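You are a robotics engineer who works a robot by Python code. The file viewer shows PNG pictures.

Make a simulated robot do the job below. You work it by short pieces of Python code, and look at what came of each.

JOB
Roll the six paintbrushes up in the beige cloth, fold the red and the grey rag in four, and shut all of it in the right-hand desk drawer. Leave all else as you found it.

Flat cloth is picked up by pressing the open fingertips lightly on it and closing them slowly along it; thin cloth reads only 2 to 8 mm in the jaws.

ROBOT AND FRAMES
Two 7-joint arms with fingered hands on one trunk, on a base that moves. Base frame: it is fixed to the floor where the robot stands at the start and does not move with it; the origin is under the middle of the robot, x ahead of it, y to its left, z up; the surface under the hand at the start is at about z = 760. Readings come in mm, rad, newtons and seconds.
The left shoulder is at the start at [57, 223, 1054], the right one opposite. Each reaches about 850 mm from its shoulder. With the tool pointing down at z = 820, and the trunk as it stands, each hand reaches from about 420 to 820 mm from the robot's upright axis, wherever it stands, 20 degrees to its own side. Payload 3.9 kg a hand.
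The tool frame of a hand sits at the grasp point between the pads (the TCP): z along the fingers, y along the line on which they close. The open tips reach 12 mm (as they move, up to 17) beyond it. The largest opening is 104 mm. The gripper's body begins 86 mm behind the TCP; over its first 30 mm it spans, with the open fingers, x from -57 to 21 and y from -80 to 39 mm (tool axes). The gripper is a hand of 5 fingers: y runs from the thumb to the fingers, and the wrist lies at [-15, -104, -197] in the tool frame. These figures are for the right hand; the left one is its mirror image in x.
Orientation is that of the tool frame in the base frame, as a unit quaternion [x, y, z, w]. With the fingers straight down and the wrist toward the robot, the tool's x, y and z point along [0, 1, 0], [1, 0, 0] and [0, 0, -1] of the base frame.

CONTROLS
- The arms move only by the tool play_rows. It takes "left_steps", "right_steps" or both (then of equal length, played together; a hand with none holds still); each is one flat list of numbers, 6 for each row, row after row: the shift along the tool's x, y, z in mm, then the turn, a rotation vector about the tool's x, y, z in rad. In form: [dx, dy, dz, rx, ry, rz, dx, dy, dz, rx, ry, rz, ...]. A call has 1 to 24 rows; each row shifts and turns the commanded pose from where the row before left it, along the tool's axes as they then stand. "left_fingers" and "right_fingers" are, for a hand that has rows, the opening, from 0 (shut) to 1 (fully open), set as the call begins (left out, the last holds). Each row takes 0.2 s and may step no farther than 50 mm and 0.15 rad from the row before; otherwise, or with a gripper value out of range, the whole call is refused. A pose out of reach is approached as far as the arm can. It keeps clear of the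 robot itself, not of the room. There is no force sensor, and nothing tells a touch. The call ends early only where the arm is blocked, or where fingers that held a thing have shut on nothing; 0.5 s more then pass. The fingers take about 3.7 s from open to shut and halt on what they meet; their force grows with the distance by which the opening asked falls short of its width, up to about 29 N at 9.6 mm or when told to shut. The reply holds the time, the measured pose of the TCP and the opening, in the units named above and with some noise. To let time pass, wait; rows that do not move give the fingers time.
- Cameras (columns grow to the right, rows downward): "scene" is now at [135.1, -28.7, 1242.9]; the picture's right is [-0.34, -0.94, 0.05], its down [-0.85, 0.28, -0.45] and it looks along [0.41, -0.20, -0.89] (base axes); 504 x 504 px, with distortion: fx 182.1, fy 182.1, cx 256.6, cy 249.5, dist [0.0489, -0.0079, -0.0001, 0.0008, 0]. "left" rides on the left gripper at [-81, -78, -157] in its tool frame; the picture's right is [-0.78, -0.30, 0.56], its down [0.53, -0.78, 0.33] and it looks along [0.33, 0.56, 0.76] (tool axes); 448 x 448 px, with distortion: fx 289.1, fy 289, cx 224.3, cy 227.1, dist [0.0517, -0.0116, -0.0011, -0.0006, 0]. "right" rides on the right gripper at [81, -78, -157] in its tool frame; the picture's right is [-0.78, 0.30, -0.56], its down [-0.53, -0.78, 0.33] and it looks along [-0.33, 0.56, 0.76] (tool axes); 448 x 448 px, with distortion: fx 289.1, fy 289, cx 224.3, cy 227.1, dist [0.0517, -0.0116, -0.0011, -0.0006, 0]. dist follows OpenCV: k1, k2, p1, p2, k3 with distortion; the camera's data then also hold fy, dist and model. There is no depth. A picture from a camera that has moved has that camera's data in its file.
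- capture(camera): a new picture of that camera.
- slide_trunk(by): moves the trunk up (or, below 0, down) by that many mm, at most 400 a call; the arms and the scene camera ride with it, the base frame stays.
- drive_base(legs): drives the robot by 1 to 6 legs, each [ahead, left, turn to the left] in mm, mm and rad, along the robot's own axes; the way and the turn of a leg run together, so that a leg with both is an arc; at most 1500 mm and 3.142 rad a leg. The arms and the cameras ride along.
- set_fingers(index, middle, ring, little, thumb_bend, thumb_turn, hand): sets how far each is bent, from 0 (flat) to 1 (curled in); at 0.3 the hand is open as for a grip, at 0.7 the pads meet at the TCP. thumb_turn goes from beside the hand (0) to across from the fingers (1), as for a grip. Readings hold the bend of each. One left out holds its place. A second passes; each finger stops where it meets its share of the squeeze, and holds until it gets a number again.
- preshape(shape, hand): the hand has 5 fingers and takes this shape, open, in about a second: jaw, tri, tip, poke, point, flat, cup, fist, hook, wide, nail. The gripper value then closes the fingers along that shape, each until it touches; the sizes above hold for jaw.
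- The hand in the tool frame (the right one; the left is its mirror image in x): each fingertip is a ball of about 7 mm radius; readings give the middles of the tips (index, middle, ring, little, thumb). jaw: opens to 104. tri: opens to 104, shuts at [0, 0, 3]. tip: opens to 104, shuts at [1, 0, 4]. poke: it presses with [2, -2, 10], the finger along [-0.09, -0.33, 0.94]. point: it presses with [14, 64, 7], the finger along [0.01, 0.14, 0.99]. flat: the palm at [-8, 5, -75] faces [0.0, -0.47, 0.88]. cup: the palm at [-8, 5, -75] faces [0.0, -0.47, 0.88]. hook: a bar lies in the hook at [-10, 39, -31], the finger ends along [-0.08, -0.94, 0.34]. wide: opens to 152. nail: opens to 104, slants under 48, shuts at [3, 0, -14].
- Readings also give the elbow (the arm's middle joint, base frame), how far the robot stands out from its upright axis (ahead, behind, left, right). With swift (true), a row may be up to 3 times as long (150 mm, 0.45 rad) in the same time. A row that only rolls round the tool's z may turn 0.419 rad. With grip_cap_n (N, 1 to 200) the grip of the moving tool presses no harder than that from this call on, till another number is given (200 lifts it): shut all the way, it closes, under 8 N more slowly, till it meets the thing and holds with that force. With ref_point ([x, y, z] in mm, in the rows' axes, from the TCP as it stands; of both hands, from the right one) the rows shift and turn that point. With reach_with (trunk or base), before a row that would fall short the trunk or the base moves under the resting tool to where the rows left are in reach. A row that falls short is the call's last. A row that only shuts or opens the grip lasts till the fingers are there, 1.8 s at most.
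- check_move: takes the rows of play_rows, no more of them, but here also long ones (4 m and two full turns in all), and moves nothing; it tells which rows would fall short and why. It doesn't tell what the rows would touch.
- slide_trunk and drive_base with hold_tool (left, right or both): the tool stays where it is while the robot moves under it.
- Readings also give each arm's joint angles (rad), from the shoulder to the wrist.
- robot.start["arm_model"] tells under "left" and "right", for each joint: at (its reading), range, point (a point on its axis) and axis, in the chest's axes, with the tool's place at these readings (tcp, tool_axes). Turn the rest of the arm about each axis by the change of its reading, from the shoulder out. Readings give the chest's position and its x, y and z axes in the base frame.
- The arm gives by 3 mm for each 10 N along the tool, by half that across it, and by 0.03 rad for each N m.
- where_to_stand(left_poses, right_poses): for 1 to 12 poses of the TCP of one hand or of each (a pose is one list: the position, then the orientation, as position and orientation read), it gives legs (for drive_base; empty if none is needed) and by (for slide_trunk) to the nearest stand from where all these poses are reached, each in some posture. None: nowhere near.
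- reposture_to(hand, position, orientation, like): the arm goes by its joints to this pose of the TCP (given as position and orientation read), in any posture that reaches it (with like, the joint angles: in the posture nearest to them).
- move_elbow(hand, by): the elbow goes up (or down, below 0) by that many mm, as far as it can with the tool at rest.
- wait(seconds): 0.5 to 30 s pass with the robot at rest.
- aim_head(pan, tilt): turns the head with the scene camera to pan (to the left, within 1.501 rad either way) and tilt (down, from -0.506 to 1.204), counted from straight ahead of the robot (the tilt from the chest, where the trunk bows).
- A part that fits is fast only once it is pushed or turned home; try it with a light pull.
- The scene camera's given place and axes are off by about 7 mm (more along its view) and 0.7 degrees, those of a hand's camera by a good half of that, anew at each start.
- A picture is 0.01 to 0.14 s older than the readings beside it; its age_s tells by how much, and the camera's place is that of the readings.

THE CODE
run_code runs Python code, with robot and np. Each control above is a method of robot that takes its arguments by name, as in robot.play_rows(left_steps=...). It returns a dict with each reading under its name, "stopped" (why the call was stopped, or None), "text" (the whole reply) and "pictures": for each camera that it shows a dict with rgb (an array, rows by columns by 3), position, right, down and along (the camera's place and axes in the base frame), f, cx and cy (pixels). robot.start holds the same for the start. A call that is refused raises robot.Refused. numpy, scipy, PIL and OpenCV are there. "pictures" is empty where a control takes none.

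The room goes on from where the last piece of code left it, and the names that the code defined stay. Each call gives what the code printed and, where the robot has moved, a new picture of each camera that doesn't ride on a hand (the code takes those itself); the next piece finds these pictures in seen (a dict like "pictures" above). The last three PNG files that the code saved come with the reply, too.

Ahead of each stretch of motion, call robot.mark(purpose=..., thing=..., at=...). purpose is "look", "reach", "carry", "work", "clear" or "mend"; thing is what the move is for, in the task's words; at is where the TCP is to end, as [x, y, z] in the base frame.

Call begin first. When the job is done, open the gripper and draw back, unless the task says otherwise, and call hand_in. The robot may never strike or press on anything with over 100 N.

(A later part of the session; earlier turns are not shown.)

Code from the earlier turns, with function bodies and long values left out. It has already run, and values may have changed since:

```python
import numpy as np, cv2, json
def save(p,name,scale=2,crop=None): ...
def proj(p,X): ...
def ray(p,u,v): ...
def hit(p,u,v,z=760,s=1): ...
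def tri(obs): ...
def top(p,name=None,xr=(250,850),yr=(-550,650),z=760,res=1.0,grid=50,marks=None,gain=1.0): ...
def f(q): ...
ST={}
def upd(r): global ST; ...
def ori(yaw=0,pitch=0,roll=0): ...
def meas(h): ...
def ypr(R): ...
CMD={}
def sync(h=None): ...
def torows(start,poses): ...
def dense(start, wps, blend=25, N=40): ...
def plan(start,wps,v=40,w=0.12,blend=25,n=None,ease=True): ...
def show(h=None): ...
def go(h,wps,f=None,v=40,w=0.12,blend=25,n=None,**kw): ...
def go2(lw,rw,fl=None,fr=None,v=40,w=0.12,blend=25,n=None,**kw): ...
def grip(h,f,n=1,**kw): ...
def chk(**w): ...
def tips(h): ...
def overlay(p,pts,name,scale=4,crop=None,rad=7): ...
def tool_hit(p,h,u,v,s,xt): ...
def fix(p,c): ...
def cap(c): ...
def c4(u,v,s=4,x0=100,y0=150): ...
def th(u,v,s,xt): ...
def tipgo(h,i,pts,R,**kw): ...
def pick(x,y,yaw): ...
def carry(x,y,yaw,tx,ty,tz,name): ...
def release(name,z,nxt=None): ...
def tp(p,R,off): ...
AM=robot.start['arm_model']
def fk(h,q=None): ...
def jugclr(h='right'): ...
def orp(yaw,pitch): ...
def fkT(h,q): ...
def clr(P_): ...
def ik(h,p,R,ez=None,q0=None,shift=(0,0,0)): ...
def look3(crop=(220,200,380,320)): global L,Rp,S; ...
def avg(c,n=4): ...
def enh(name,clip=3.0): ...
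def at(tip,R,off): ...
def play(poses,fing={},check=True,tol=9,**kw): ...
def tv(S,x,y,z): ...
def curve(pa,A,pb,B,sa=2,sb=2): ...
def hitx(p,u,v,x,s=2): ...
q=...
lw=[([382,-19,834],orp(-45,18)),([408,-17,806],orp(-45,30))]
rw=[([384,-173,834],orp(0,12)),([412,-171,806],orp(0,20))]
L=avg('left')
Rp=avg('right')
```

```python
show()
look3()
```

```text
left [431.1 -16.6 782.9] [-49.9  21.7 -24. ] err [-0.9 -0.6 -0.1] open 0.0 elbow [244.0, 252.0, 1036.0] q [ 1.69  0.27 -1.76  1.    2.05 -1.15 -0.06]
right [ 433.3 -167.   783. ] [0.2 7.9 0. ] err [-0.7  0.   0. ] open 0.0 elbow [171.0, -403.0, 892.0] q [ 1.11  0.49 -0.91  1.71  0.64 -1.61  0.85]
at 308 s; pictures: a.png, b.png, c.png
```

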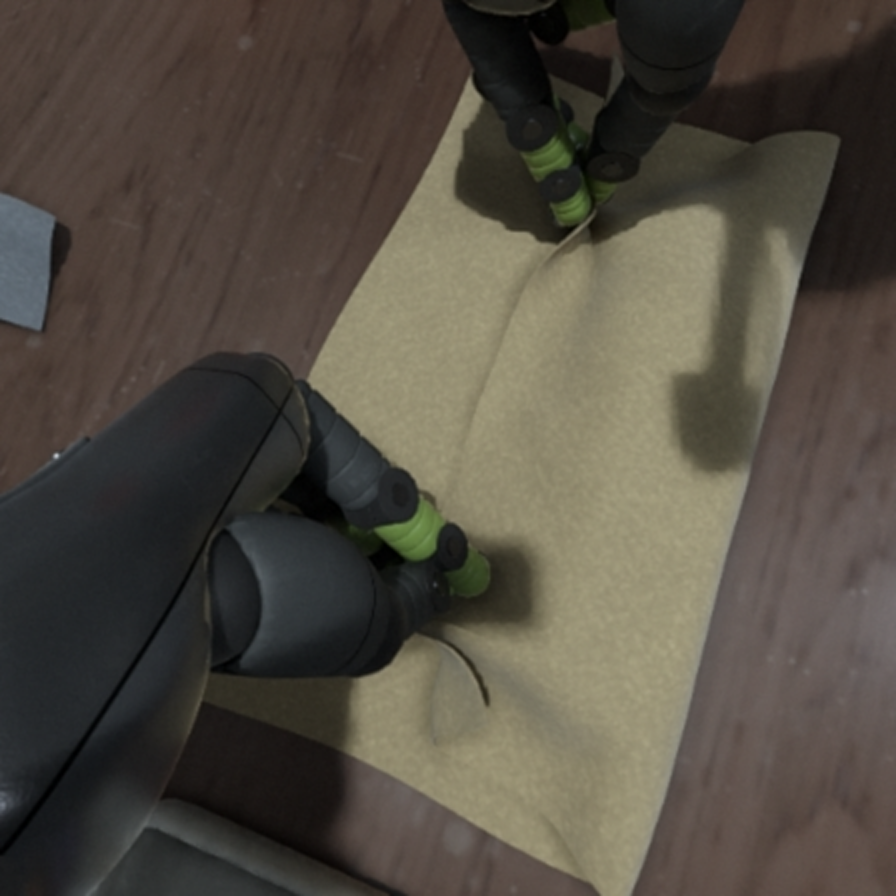

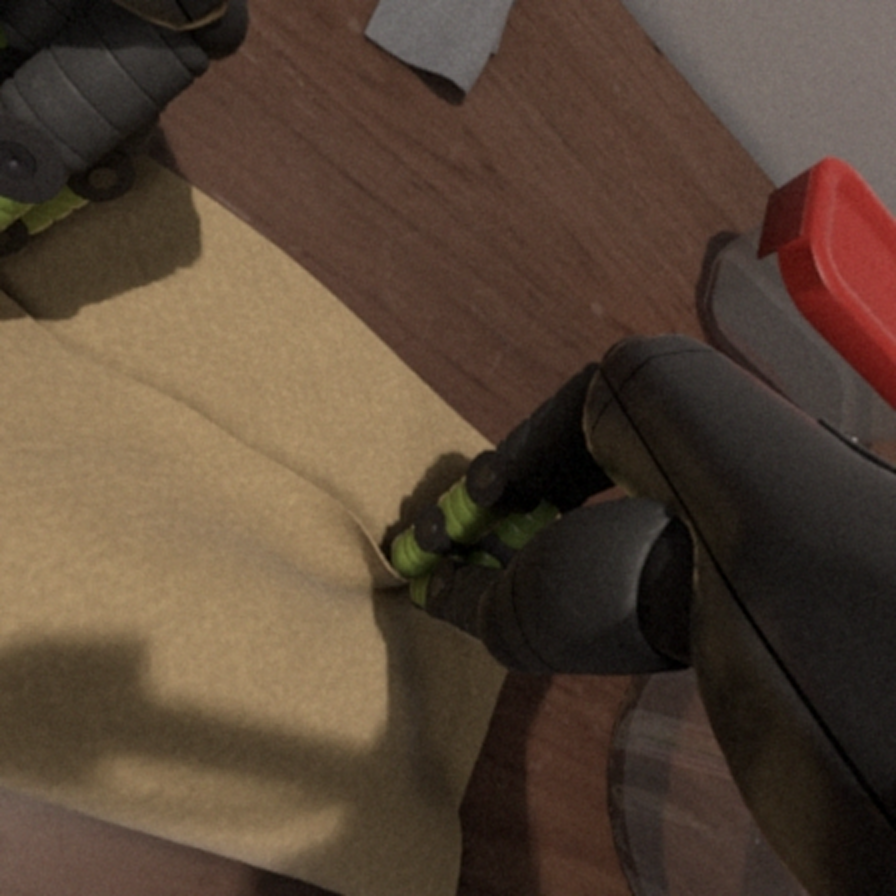

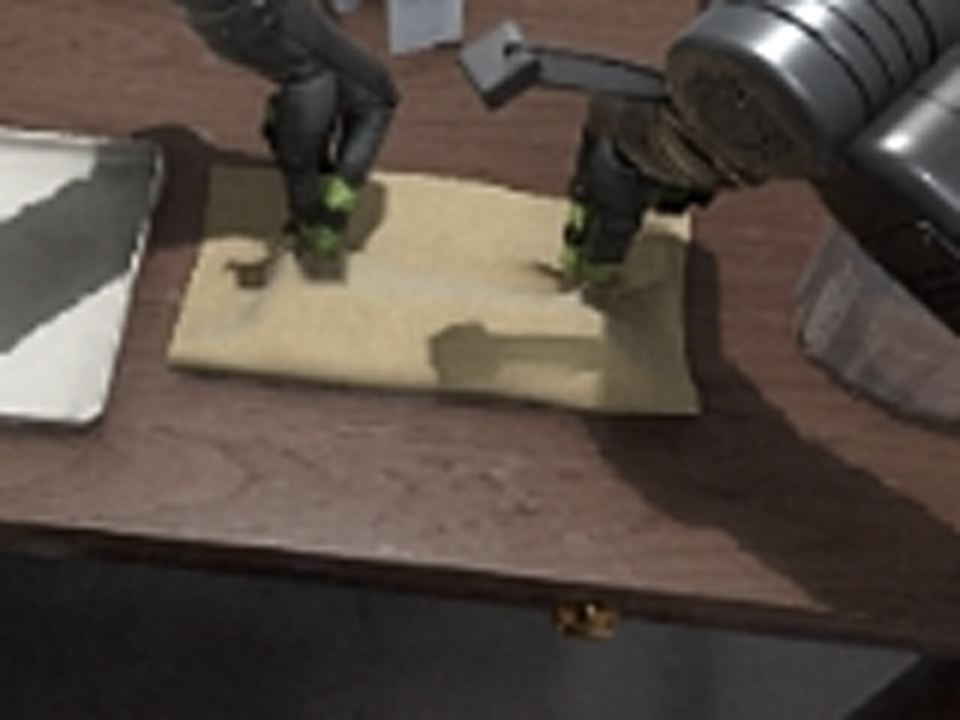

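```python
for h in ['left','right']:
    print(h,[np.round(j['range'],2).tolist() for j in robot.start['arm_model'][h]['joints']] if 'joints' in robot.start['arm_model'][h] else robot.start['arm_model'][h].keys())
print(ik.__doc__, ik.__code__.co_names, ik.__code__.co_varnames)
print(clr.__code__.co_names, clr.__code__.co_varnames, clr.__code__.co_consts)
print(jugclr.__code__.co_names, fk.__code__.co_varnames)
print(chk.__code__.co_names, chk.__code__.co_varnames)
print(ik('right',np.array([344,-80,772.]),orp(0,0)))
print([k for k in ST.keys()])
```

```text
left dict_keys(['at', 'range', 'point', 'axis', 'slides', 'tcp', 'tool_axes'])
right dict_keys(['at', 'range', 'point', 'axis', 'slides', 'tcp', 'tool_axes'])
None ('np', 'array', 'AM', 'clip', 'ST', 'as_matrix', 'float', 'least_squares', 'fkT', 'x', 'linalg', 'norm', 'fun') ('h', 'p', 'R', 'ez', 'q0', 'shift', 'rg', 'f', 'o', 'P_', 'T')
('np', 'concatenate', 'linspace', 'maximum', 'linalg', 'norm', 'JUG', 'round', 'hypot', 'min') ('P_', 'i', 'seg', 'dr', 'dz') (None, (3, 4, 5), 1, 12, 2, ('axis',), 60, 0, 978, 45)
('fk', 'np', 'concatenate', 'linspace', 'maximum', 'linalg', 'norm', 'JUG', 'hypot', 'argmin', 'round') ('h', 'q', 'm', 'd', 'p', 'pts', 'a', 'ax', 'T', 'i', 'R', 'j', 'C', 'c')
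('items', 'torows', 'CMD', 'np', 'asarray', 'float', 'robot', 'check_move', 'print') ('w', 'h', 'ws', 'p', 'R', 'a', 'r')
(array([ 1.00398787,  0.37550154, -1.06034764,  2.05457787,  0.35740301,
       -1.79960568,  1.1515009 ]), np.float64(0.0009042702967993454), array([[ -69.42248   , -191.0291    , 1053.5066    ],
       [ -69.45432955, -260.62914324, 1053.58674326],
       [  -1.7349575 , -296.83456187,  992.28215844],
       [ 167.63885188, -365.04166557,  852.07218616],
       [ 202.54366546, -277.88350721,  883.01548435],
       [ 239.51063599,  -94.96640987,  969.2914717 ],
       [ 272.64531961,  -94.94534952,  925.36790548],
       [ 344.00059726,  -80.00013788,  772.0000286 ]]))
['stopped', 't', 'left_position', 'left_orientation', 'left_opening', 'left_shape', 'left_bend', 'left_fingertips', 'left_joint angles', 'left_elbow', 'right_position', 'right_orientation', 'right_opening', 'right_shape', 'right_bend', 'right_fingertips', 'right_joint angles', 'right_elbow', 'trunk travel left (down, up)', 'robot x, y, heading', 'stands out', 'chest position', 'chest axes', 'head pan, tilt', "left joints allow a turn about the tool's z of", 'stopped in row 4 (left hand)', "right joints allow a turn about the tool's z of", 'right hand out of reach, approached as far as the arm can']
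at 308 s; pictures: none, as the robot has not moved
```

```python
print(np.round(AM['right']['range'],2)); print(ST['trunk travel left (down, up)'], ST['chest position'])
for h in ['right','left']:
  for sh in [(0,0,0),(0,0,100)]:
    for x in [345,400]:
      out=[]
      for p in [-55,-30,0,15,30,45,55]:
        q,e,P_=ik(h,np.array([x,-80,782.]),orp(0,p),shift=sh)
        out.append(f"p{p}: e{e:.1f} elb{np.round(P_[3]).astype(int).tolist()} q6 {q[5]:.2f} c{clr(P_) if h=='right' else ''}")
      print(h,sh,x,'\n   '+'\n   '.join(out))
```

```text
[[-1.15  2.97]
 [-0.4   2.57]
 [-2.57  2.57]
 [ 0.03  2.51]
 [-2.86  2.86]
 [-2.01  2.01]
 [-3.    3.  ]]
[-178.0, 214.0] [-112.9, -39.3, 1065.7]
right (0, 0, 0) 345 
   p-55: e0.0 elb[113, -398, 818] q6 -1.58 c188
   p-30: e0.0 elb[125, -386, 821] q6 -1.64 c169
   p0: e0.0 elb[172, -364, 857] q6 -1.82 c110
   p15: e0.0 elb[190, -349, 873] q6 -1.88 c84
   p30: e0.0 elb[204, -330, 885] q6 -1.95 c61
   p45: e0.0 elb[219, -311, 905] q6 -2.00 c40
   p55: e0.0 elb[230, -300, 926] q6 -2.00 c29
right (0, 0, 0) 400 
   p-55: e0.0 elb[127, -393, 827] q6 -1.45 c160
   p-30: e0.0 elb[139, -381, 830] q6 -1.51 c141
   p0: e0.0 elb[186, -356, 871] q6 -1.70 c85
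   p15: e0.0 elb[204, -336, 889] q6 -1.78 c59
   p30: e0.0 elb[219, -310, 906] q6 -1.87 c41
   p45: e0.0 elb[232, -274, 924] q6 -1.96 c36
   p55: e0.0 elb[240, -243, 945] q6 -2.00 c41
right (0, 0, 100) 345 
   p-55: e0.0 elb[111, -382, 907] q6 -1.57 c191
   p-30: e0.0 elb[90, -391, 898] q6 -1.43 c193
   p0: e0.0 elb[132, -372, 919] q6 -1.58 c135
   p15: e0.0 elb[155, -356, 934] q6 -1.66 c102
   p30: e0.0 elb[175, -333, 947] q6 -1.74 c74
   p45: e0.0 elb[192, -301, 959] q6 -1.83 c57
   p55: e0.0 elb[202, -274, 970] q6 -1.90 c53
right (0, 0, 100) 400 
   p-55: e0.0 elb[127, -374, 916] q6 -1.45 c162
   p-30: e0.0 elb[108, -380, 904] q6 -1.31 c160
   p0: e0.0 elb[152, -358, 932] q6 -1.47 c103
   p15: e0.0 elb[176, -338, 950] q6 -1.56 c74
   p30: e0.0 elb[196, -308, 967] q6 -1.66 c53
   p45: e0.0 elb[215, -265, 989] q6 -1.75 c48
   p55: e0.0 elb[228, -218, 1021] q6 -1.77 c61
left (0, 0, 0) 345 
   p-55: e0.0 elb[229, 199, 916] q6 -2.00 c
   p-30: e0.0 elb[235, 225, 936] q6 -1.83 c
   p0: e0.0 elb[252, 236, 1009] q6 -1.56 c
   p15: e0.0 elb[256, 228, 1068] q6 -1.33 c
   p30: e0.0 elb[253, 200, 1114] q6 -1.15 c
   p45: e0.0 elb[256, 177, 1094] q6 -1.29 c
   p55: e0.0 elb[258, 157, 1064] q6 -1.47 c
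left (0, 0, 0) 400 
   p-55: e0.0 elb[240, 199, 944] q6 -1.85 c
   p-30: e0.0 elb[236, 234, 943] q6 -1.66 c
   p0: e0.0 elb[254, 232, 1023] q6 -1.42 c
   p15: e0.0 elb[257, 211, 1082] q6 -1.21 c
   p30: e0.0 elb[255, 178, 1102] q6 -1.17 c
   p45: e0.0 elb[256, 142, 1065] q6 -1.41 c
   p55: e0.0 elb[242, 85, 1026] q6 -1.67 c
left (0, 0, 100) 345 
   p-55: e0.0 elb[217, 155, 996] q6 -1.97 c
   p-30: e0.0 elb[213, 219, 989] q6 -1.70 c
   p0: e0.0 elb[232, 233, 1032] q6 -1.47 c
   p15: e0.0 elb[249, 223, 1082] q6 -1.29 c
   p30: e0.0 elb[259, 191, 1136] q6 -1.09 c
   p45: e0.0 elb[257, 161, 1126] q6 -1.18 c
   p55: e0.0 elb[250, 135, 1096] q6 -1.38 c
left (0, 0, 100) 400 
   p-55: e0.0 elb[223, 161, 1006] q6 -1.81 c
   p-30: e0.0 elb[217, 222, 997] q6 -1.53 c
   p0: e0.0 elb[240, 225, 1049] q6 -1.33 c
   p15: e0.0 elb[255, 203, 1103] q6 -1.15 c
   p30: e0.0 elb[258, 164, 1135] q6 -1.06 c
   p45: e0.0 elb[247, 119, 1098] q6 -1.31 c
   p55: e12.4 elb[221, 58, 1066] q6 -1.54 c
at 308 s; pictures: none, as the robot has not moved
```

```python
def handpts(h,p,R,op=50):
    s=1 if h=='right' else -1
    a=7+op/2
    S_=[]
    def seg(A,B,r0,r1,n=5):
        for t in np.linspace(0,1,n): S_.append(np.r_[np.array(A)*(1-t)+np.array(B)*t, r0*(1-t)+r1*t])
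    for x in (6,-11,-28,-43):
        z0=3 if x>-40 else -15
        seg([x,a,z0],[x,max(a+3,38),-40],7,11,4); seg([x,max(a+3,38),-40],[x*0.9,22,-90],11,15,4)
    seg([0,-a,3],[0,-max(a,35),-35],7,11,4); seg([0,-max(a,35),-35],[-3,-48,-90],12,24,4)
    for x in (0,-18,-36):
        seg([x,18,-100],[x,-58,-118],21,22,4)
    seg([-15,-50,-130],[-15,-104,-197],36,46,4)
    seg([10,-70,-150],[81,-78,-157],10,10,5); S_.append([81,-78,-157,26])
    S_=np.array(S_,float); S_[:,0]*=s
    return np.c_[R.apply(S_[:,:3])+np.asarray(p,float),S_[:,3]]
def hh(A,B):
    d=np.linalg.norm(A[:,None,:3]-B[None,:,:3],axis=2)-A[:,None,3]-B[None,:,3]
    i,j=np.unravel_index(d.argmin(),d.shape); return round(d.min()),A[i,:3].round().tolist(),B[j,:3].round().tolist()
print('now',hh(handpts('left',*CMD['left'],0),handpts('right',*CMD['right'],0)))
Rr=handpts('right',[385,-80,774],orp(0,0),104)
for yaw,pit in [(-45,32),(-60,20),(-75,15),(-90,0),(-90,15),(-60,30)]:
  for P in ([490,-70,771],):
    A=handpts('left',P,orp(yaw,pit),0)
    q,e,P_=ik('left',np.array(P,float),orp(yaw,pit))
    print(yaw,pit,hh(A,Rr),round(e,1),np.round(P_[3]),np.round(q,2))
Sx=avg('scene',4); top(Sx,'a.png',xr=(250,600),yr=(-280,150),z=763,res=0.45,grid=25)
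```

```text
now (32, [420.0, -18.0, 976.0], [379.0, -86.0, 949.0])
-45 32 (27, [485.0, -58.0, 785.0], [445.0, -74.0, 785.0]) 6.0 [ 244.   98. 1011.] [ 1.62 -0.21 -1.75  0.13  2.16 -1.35 -0.4 ]
-60 20 (28, [486.0, -56.0, 783.0], [445.0, -74.0, 785.0]) 0.0 [ 256.  170. 1013.] [ 1.62  0.01 -1.66  0.57  2.08 -1.15 -0.53]
-75 15 (28, [485.0, -78.0, 769.0], [444.0, -74.0, 771.0]) 0.0 [ 254.  156. 1006.] [ 1.6  -0.03 -1.59  0.45  2.13 -1.24 -0.89]
-90 0 (15, [484.0, -108.0, 811.0], [447.0, -108.0, 814.0]) 0.0 [ 255.  202. 1005.] [ 1.59  0.11 -1.57  0.76  2.05 -1.1  -1.09]
-90 15 (26, [483.0, -77.0, 770.0], [444.0, -74.0, 771.0]) 14.9 [ 246.  109. 1005.] [ 1.59 -0.17 -1.67  0.13  2.31 -1.44 -1.27]
-60 30 (29, [485.0, -64.0, 770.0], [444.0, -74.0, 771.0]) 15.0 [ 246.  106. 1007.] [ 1.6  -0.18 -1.66  0.13  2.19 -1.39 -0.67]
at 308 s; pictures: a.png
```

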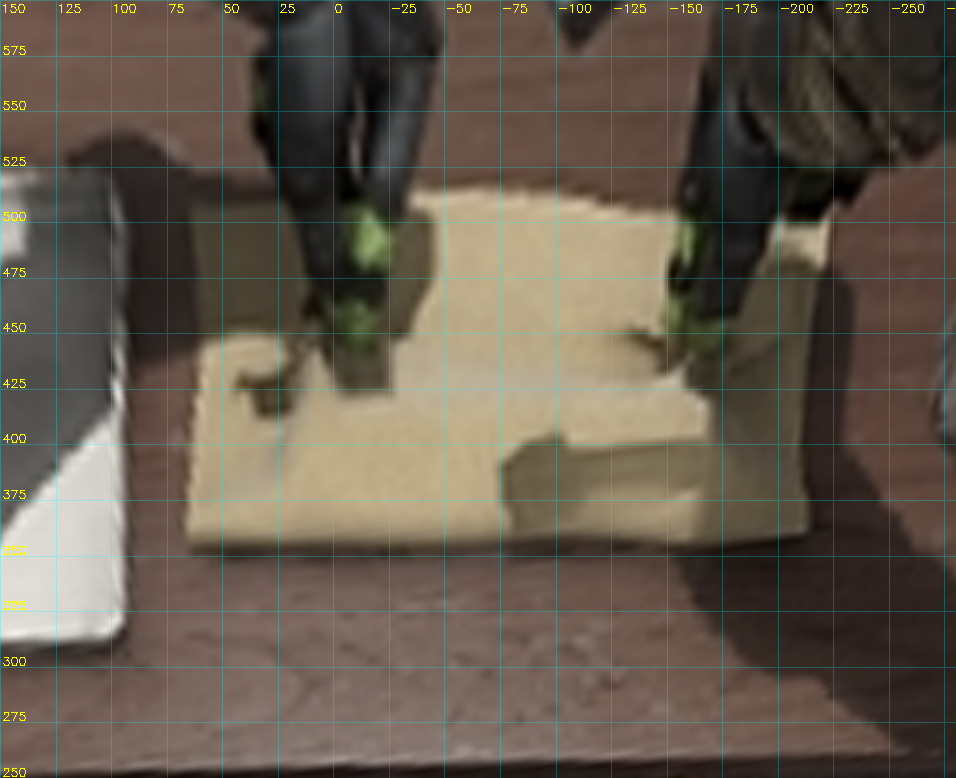

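```python
from scipy.spatial.transform import Slerp, Rotation as Rot
def pathclr(lw,rw,ol=0,orr=50,n=6):
    out=[]
    pl,Rl=CMD['left']; pr,Rr_=CMD['right']
    for (a,Ra),(b,Rb) in zip(lw,rw):
        for t in np.linspace(0,1,n)[1:]:
            A=handpts('left',np.array(pl)*(1-t)+np.array(a)*t,Slerp([0,1],Rot.concatenate([Rl,Ra]))(t),ol)
            B=handpts('right',np.array(pr)*(1-t)+np.array(b)*t,Slerp([0,1],Rot.concatenate([Rr_,Rb]))(t),orr)
            out.append(hh(A,B)[0])
        pl,Rl,pr,Rr_=a,Ra,b,Rb
    return out
lw=[([433,-15,800],orp(-45,32)),([465,-20,822],orp(-55,22)),([490,-60,812],orp(-60,15))]
rw=[([433,-167,800],orp(0,8)),([405,-150,822],orp(0,3)),([386,-78,822],orp(0,0))]
print(pathclr(lw,rw,10,22))
chk(left=lw,right=rw)
```

```text
[32, 32, 33, 33, 34, 37, 42, 47, 53, 59, 53, 51, 54, 53, 39]
every row is in reach
left fingertips at the last pose, as now bent (base frame): [[480.0, -60.0, 814.0], [499.0, -55.0, 806.0], [525.0, -44.0, 871.0], [535.0, -36.0, 873.0], [491.0, -59.0, 811.0]]
right fingertips at the last pose, as now bent (base frame): [[384.0, -68.0, 820.0], [386.0, -89.0, 818.0], [380.0, -103.0, 889.0], [379.0, -115.0, 894.0], [380.0, -78.0, 820.0]]
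at 308 s; pictures: scene
```

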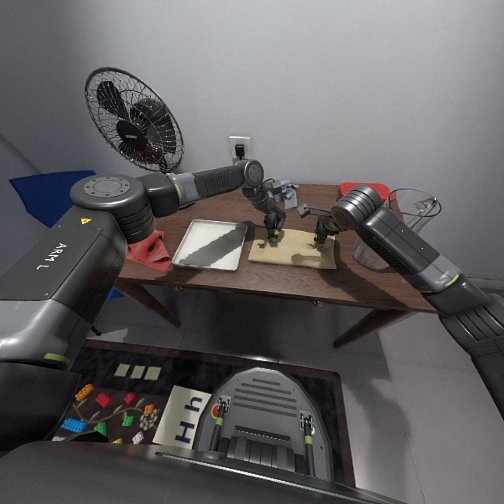

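```python
robot.mark(purpose='clear',thing='beige cloth',at=[433,-167,800])
grip(['left','right'],18/104,1)
robot.mark(purpose='reach',thing='beige cloth with the paintbrushes',at=[386,-78,822])
go2(lw,rw,fl=18/104,fr=1.0,v=[10,22,28],w=0.1)
show()
look3((200,200,380,320))
```

```text
left [488.9 -59.8 812.4] [-60.8   7.3 -13.2] err [-1.1  0.2  0.4] open 17.9 elbow [251.0, 210.0, 1038.0] q [ 1.69  0.14 -1.66  0.81  2.02 -1.08 -0.43]
right [385.3 -77.8 822.4] [ 0.2 -0.1  0.1] err [-0.7  0.2  0.4] open 95.8 elbow [192.0, -354.0, 888.0] q [ 1.15  0.34 -1.01  1.92  0.47 -1.79  1.09]
at 314 s; pictures: scene, a.png, b.png, c.png
```

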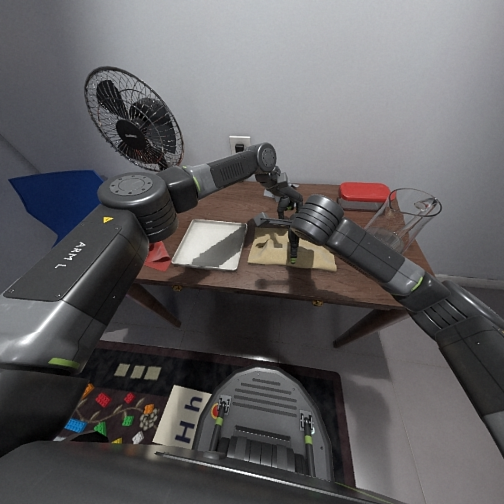

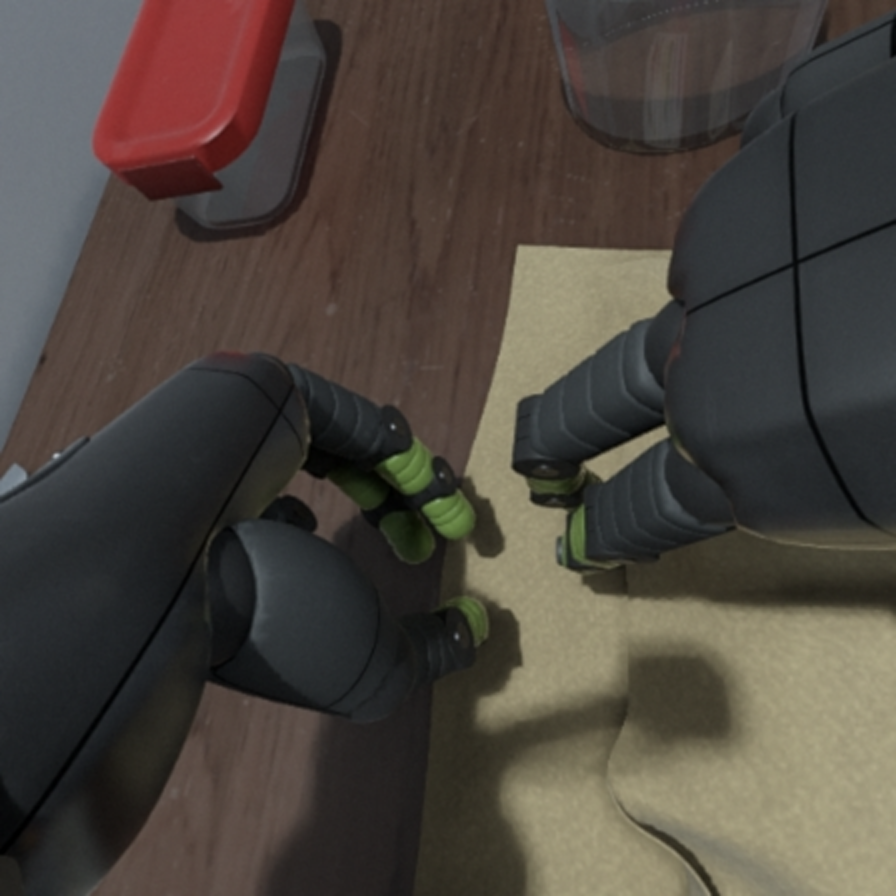

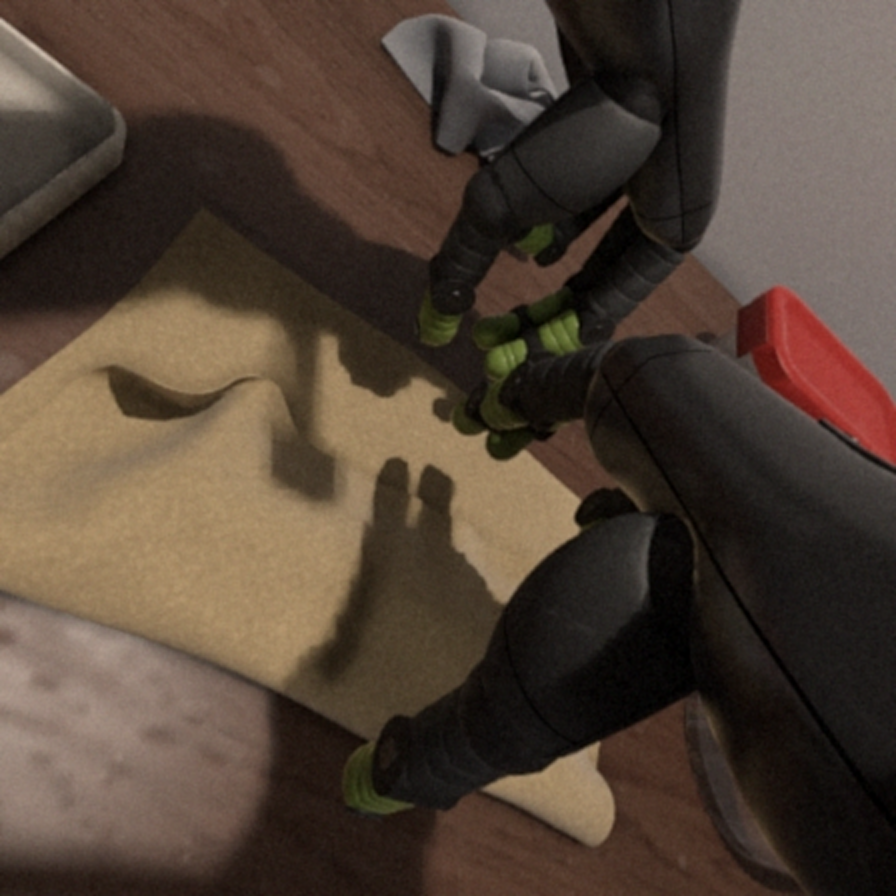

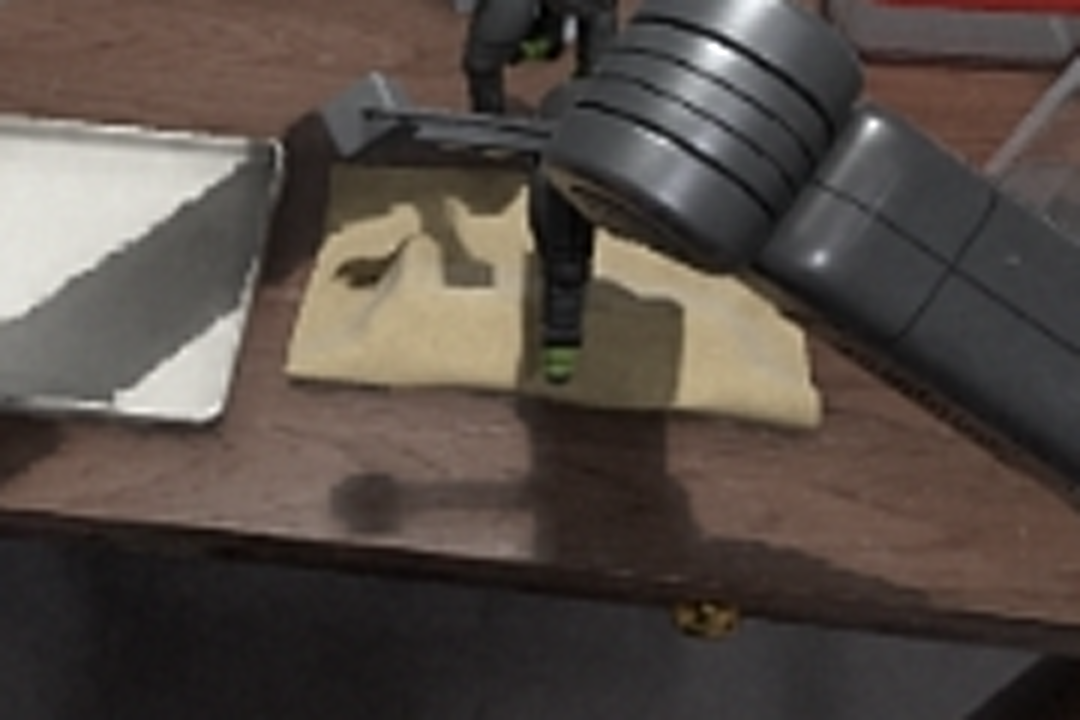

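```python
L=avg('left',4); Rp=avg('right',4)
top(L,'a.png',xr=(320,540),yr=(-240,70),z=763,res=0.33,grid=20)
top(Rp,'b.png',xr=(320,540),yr=(-240,70),z=765,res=0.33,grid=20)
print(tips('left'),tips('right'))
```

```text
[[488.1 -78.5 808.7]
 [502.  -68.9 805.4]
 [520.9 -40.7 860.2]
 [531.1 -33.5 865.7]
 [480.  -45.3 810.6]] [[ 443.5  -68.8  819.1]
 [ 444.8  -85.6  818.3]
 [ 378.6 -102.9  878.1]
 [ 377.1 -114.9  884.1]
 [ 325.1  -77.9  822.1]]
at 319 s; pictures: a.png, b.png
```

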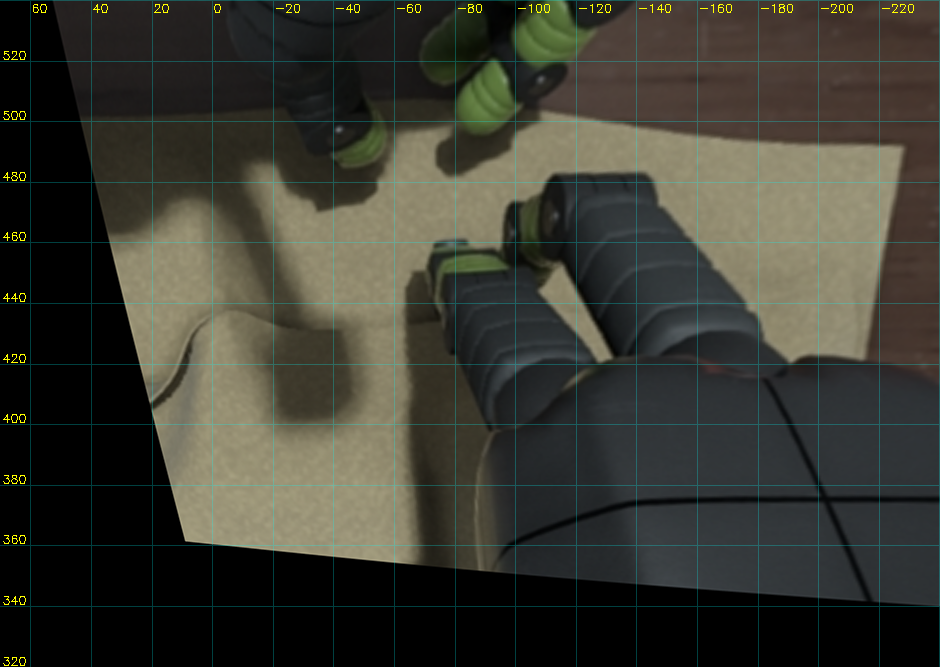

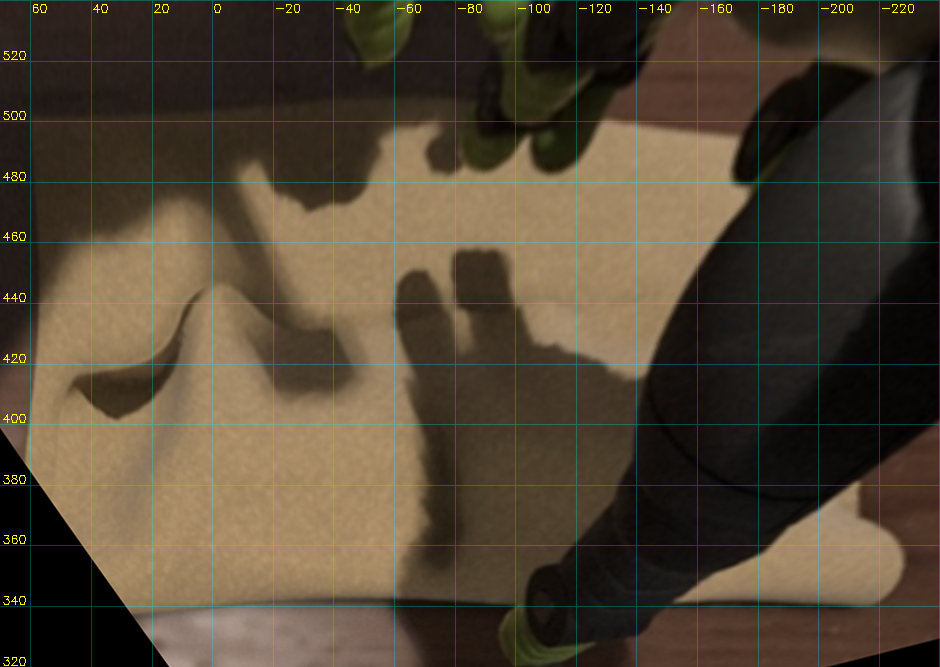

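```python
robot.mark(purpose='reach',thing='beige cloth with the paintbrushes',at=[386,-78,774])
r=robot.preshape(shape='jaw',hand='right'); upd(r)
lw=[([483,-68,790],orp(-60,15)),([483,-68,773],orp(-60,15))]
rw=[([386,-78,792],orp(0,0)),([386,-78,774],orp(0,-1))]
print(pathclr(lw,rw,18,104))
go2(lw,rw,v=[16,7],blend=8)
show(); print(tips('left'),tips('right'))
look3((200,200,380,320))
```

```text
[29, 27, 25, 23, 20, 20, 20, 20, 20, 20]
left [482.3 -68.6 775.7] [-60.8   7.2 -13.2] err [-0.7 -0.6  2.7] open 17.3 elbow [250.0, 206.0, 1021.0] q [ 1.64  0.13 -1.7   0.81  2.03 -1.01 -0.44]
right [385.2 -77.6 774.6] [ 0.2 -1.   0.2] err [-0.8  0.4  0.6] open 97.9 elbow [174.0, -361.0, 866.0] q [ 1.06  0.36 -1.07  1.9   0.38 -1.68  1.11]
[[481.5 -87.3 772. ]
 [496.5 -76.7 767.7]
 [514.3 -49.4 823.5]
 [524.4 -42.2 829. ]
 [473.4 -54.1 773.9]] [[ 444.   -71.   772.2]
 [ 443.9  -87.4  771.6]
 [ 443.9 -104.7  776. ]
 [ 441.4 -121.   793. ]
 [ 325.   -77.7  773.4]]
at 324 s; pictures: scene, a.png, b.png, c.png
```

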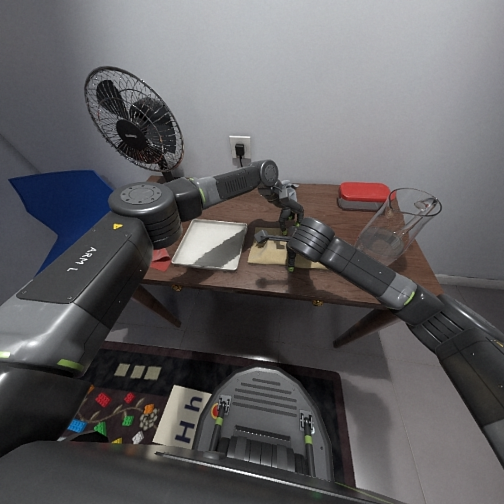

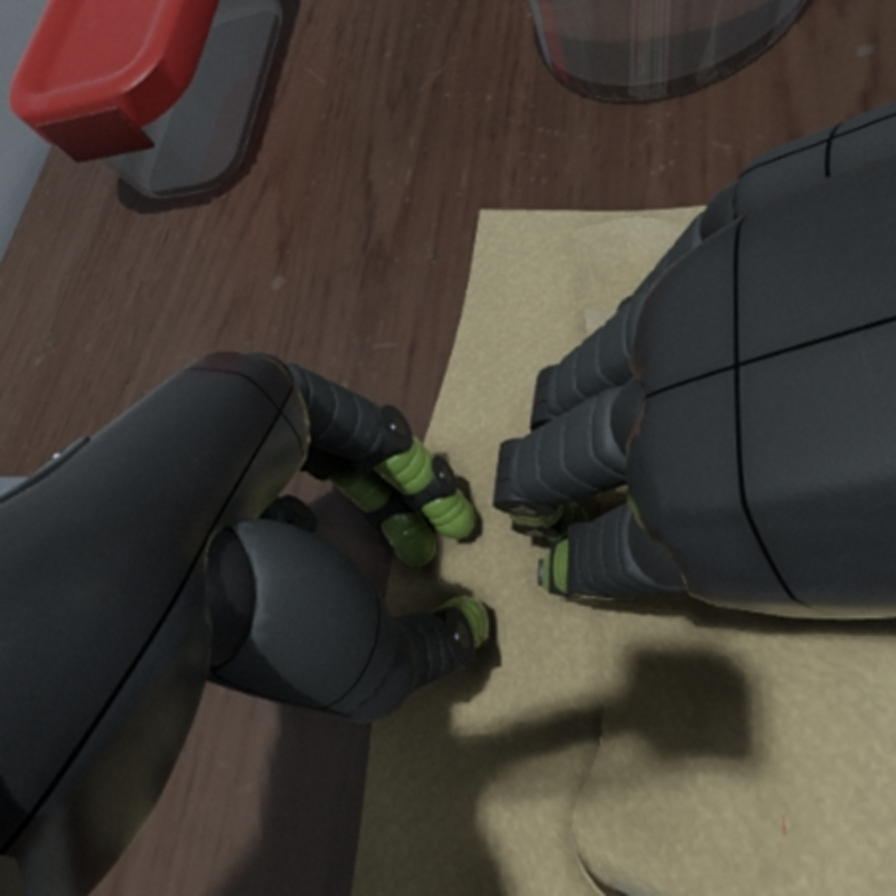

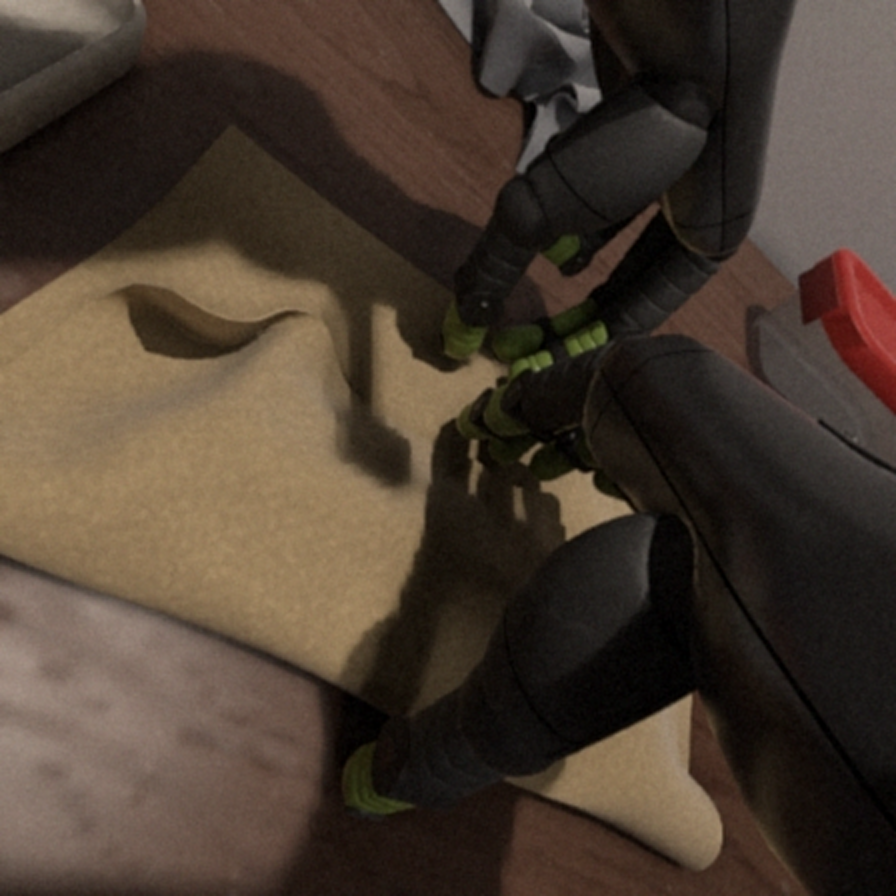

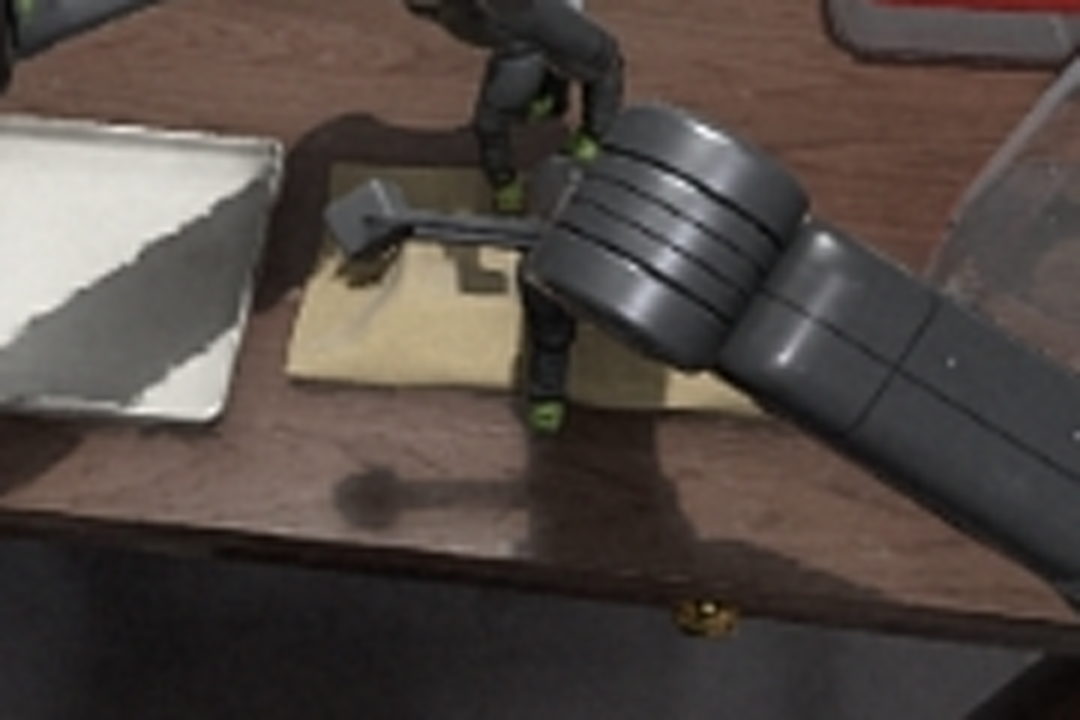

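```python
robot.mark(purpose='work',thing='roll the paintbrushes up in the beige cloth',at=[345,-78,774])
go('right',[([362,-78,773.8],orp(0,-1))],f=72/104,v=4.0,grip_cap_n=10)
show(); print(tips('right'))
look3((200,200,380,320))
```

```text
left [481.9 -68.3 776.1] [-60.8   7.2 -13.2] err [-1.1 -0.3  3.1] open 17.4 elbow [250.0, 206.0, 1021.0] q [ 1.64  0.13 -1.7   0.82  2.03 -1.01 -0.44]
right [361.7 -77.9 774.9] [ 0.2 -1.1 -0. ] err [-0.3  0.1  1.1] open 73.9 elbow [170.0, -366.0, 862.0] q [ 1.04  0.38 -1.09  1.98  0.37 -1.73  1.15]
[[ 404.4  -72.   770.9]
 [ 404.8  -88.7  771.3]
 [ 406.4 -104.2  776.3]
 [ 405.9 -121.1  788.5]
 [ 318.   -78.2  770.8]]
at 326 s; pictures: scene, a.png, b.png, c.png
```

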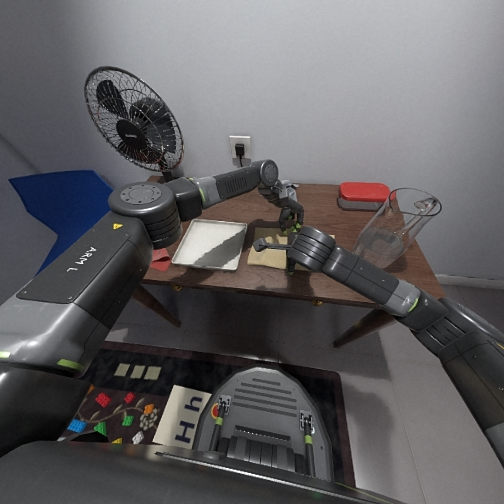

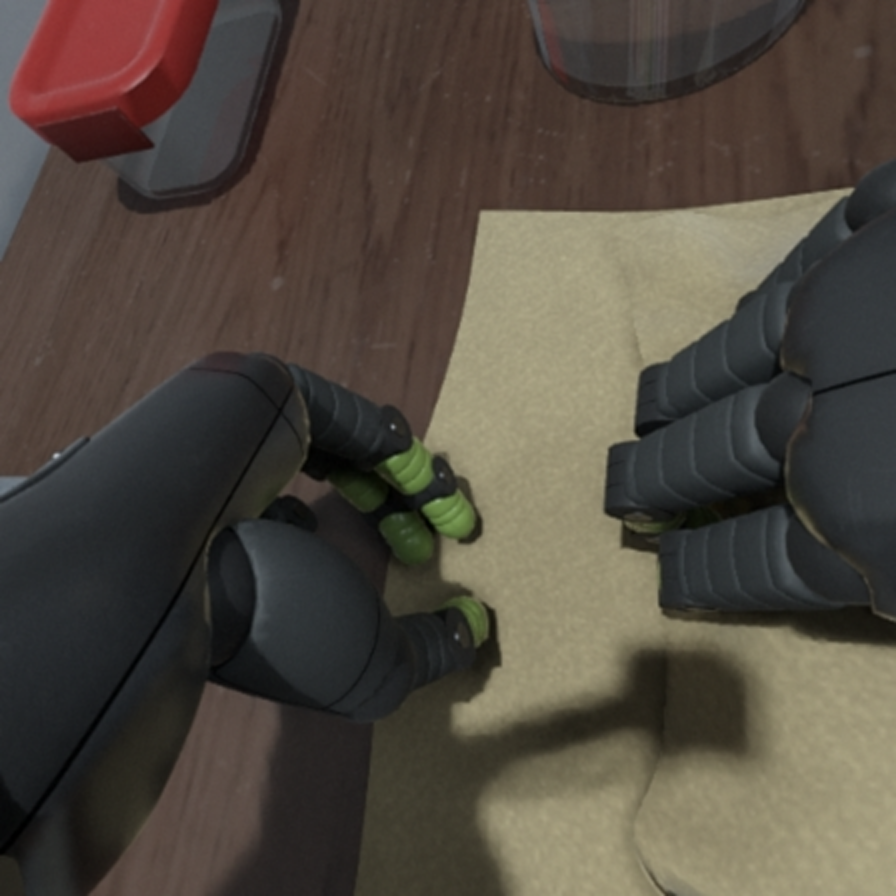

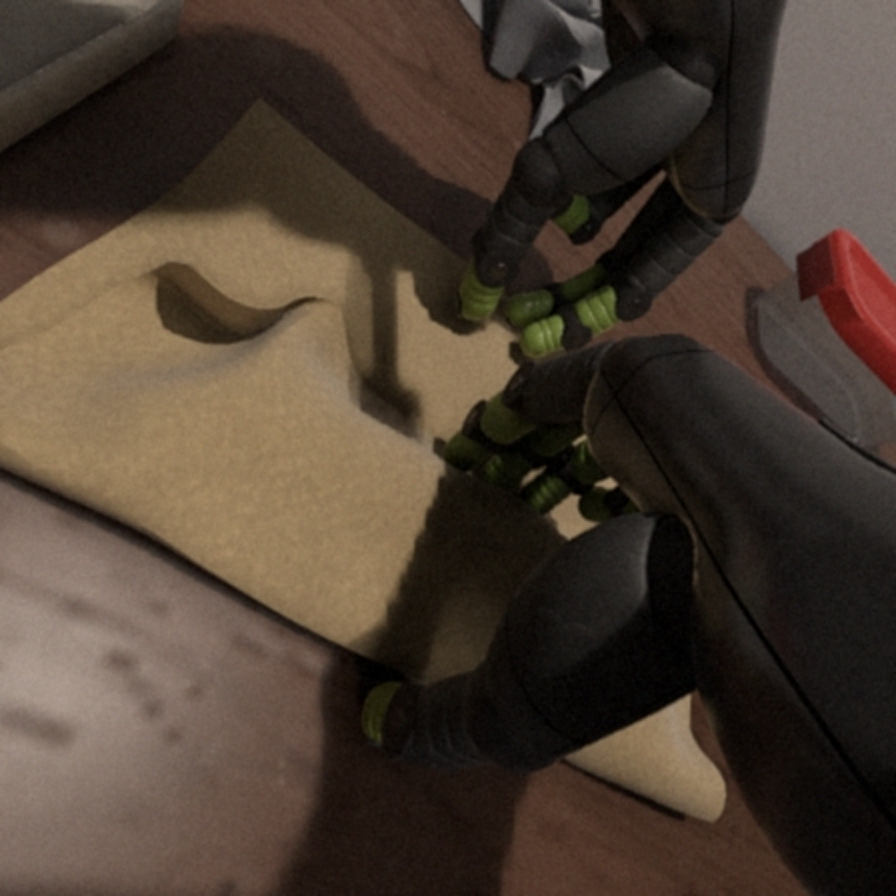

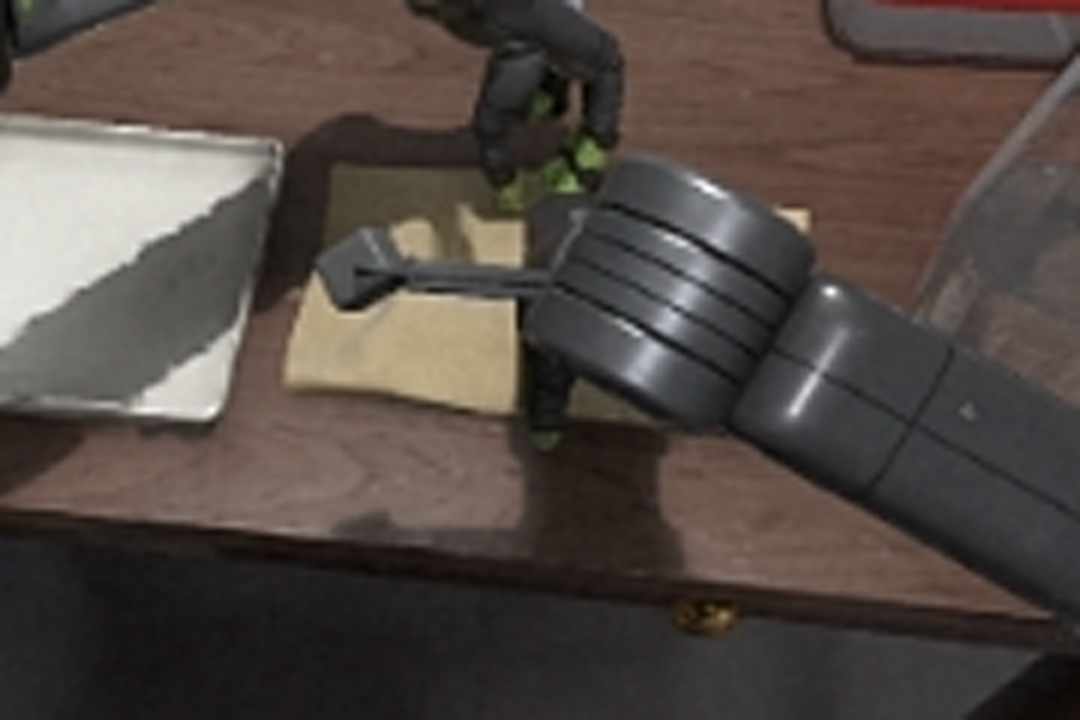

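```python
go('right',[([342,-78,773.8],orp(0,-1))],f=46/104,v=3.4,grip_cap_n=10)
show(); print(tips('right'))
look3((200,200,380,320))
```

```text
left [482.1 -68.  775.9] [-60.8   7.2 -13.2] err [-0.9  0.   2.9] open 17.4 elbow [250.0, 206.0, 1021.0] q [ 1.64  0.13 -1.7   0.81  2.03 -1.01 -0.44]
right [341.9 -77.9 774.9] [ 0.2 -1.1  0.1] err [-0.1  0.1  1.1] open 34.4 elbow [165.0, -368.0, 857.0] q [ 1.02  0.38 -1.1   2.05  0.35 -1.78  1.18]
[[ 365.1  -71.7  771.2]
 [ 363.8  -88.6  773.3]
 [ 361.2 -105.3  775.5]
 [ 361.9 -120.4  787. ]
 [ 318.3  -78.2  773.1]]
at 329 s; pictures: scene, a.png, b.png, c.png
```

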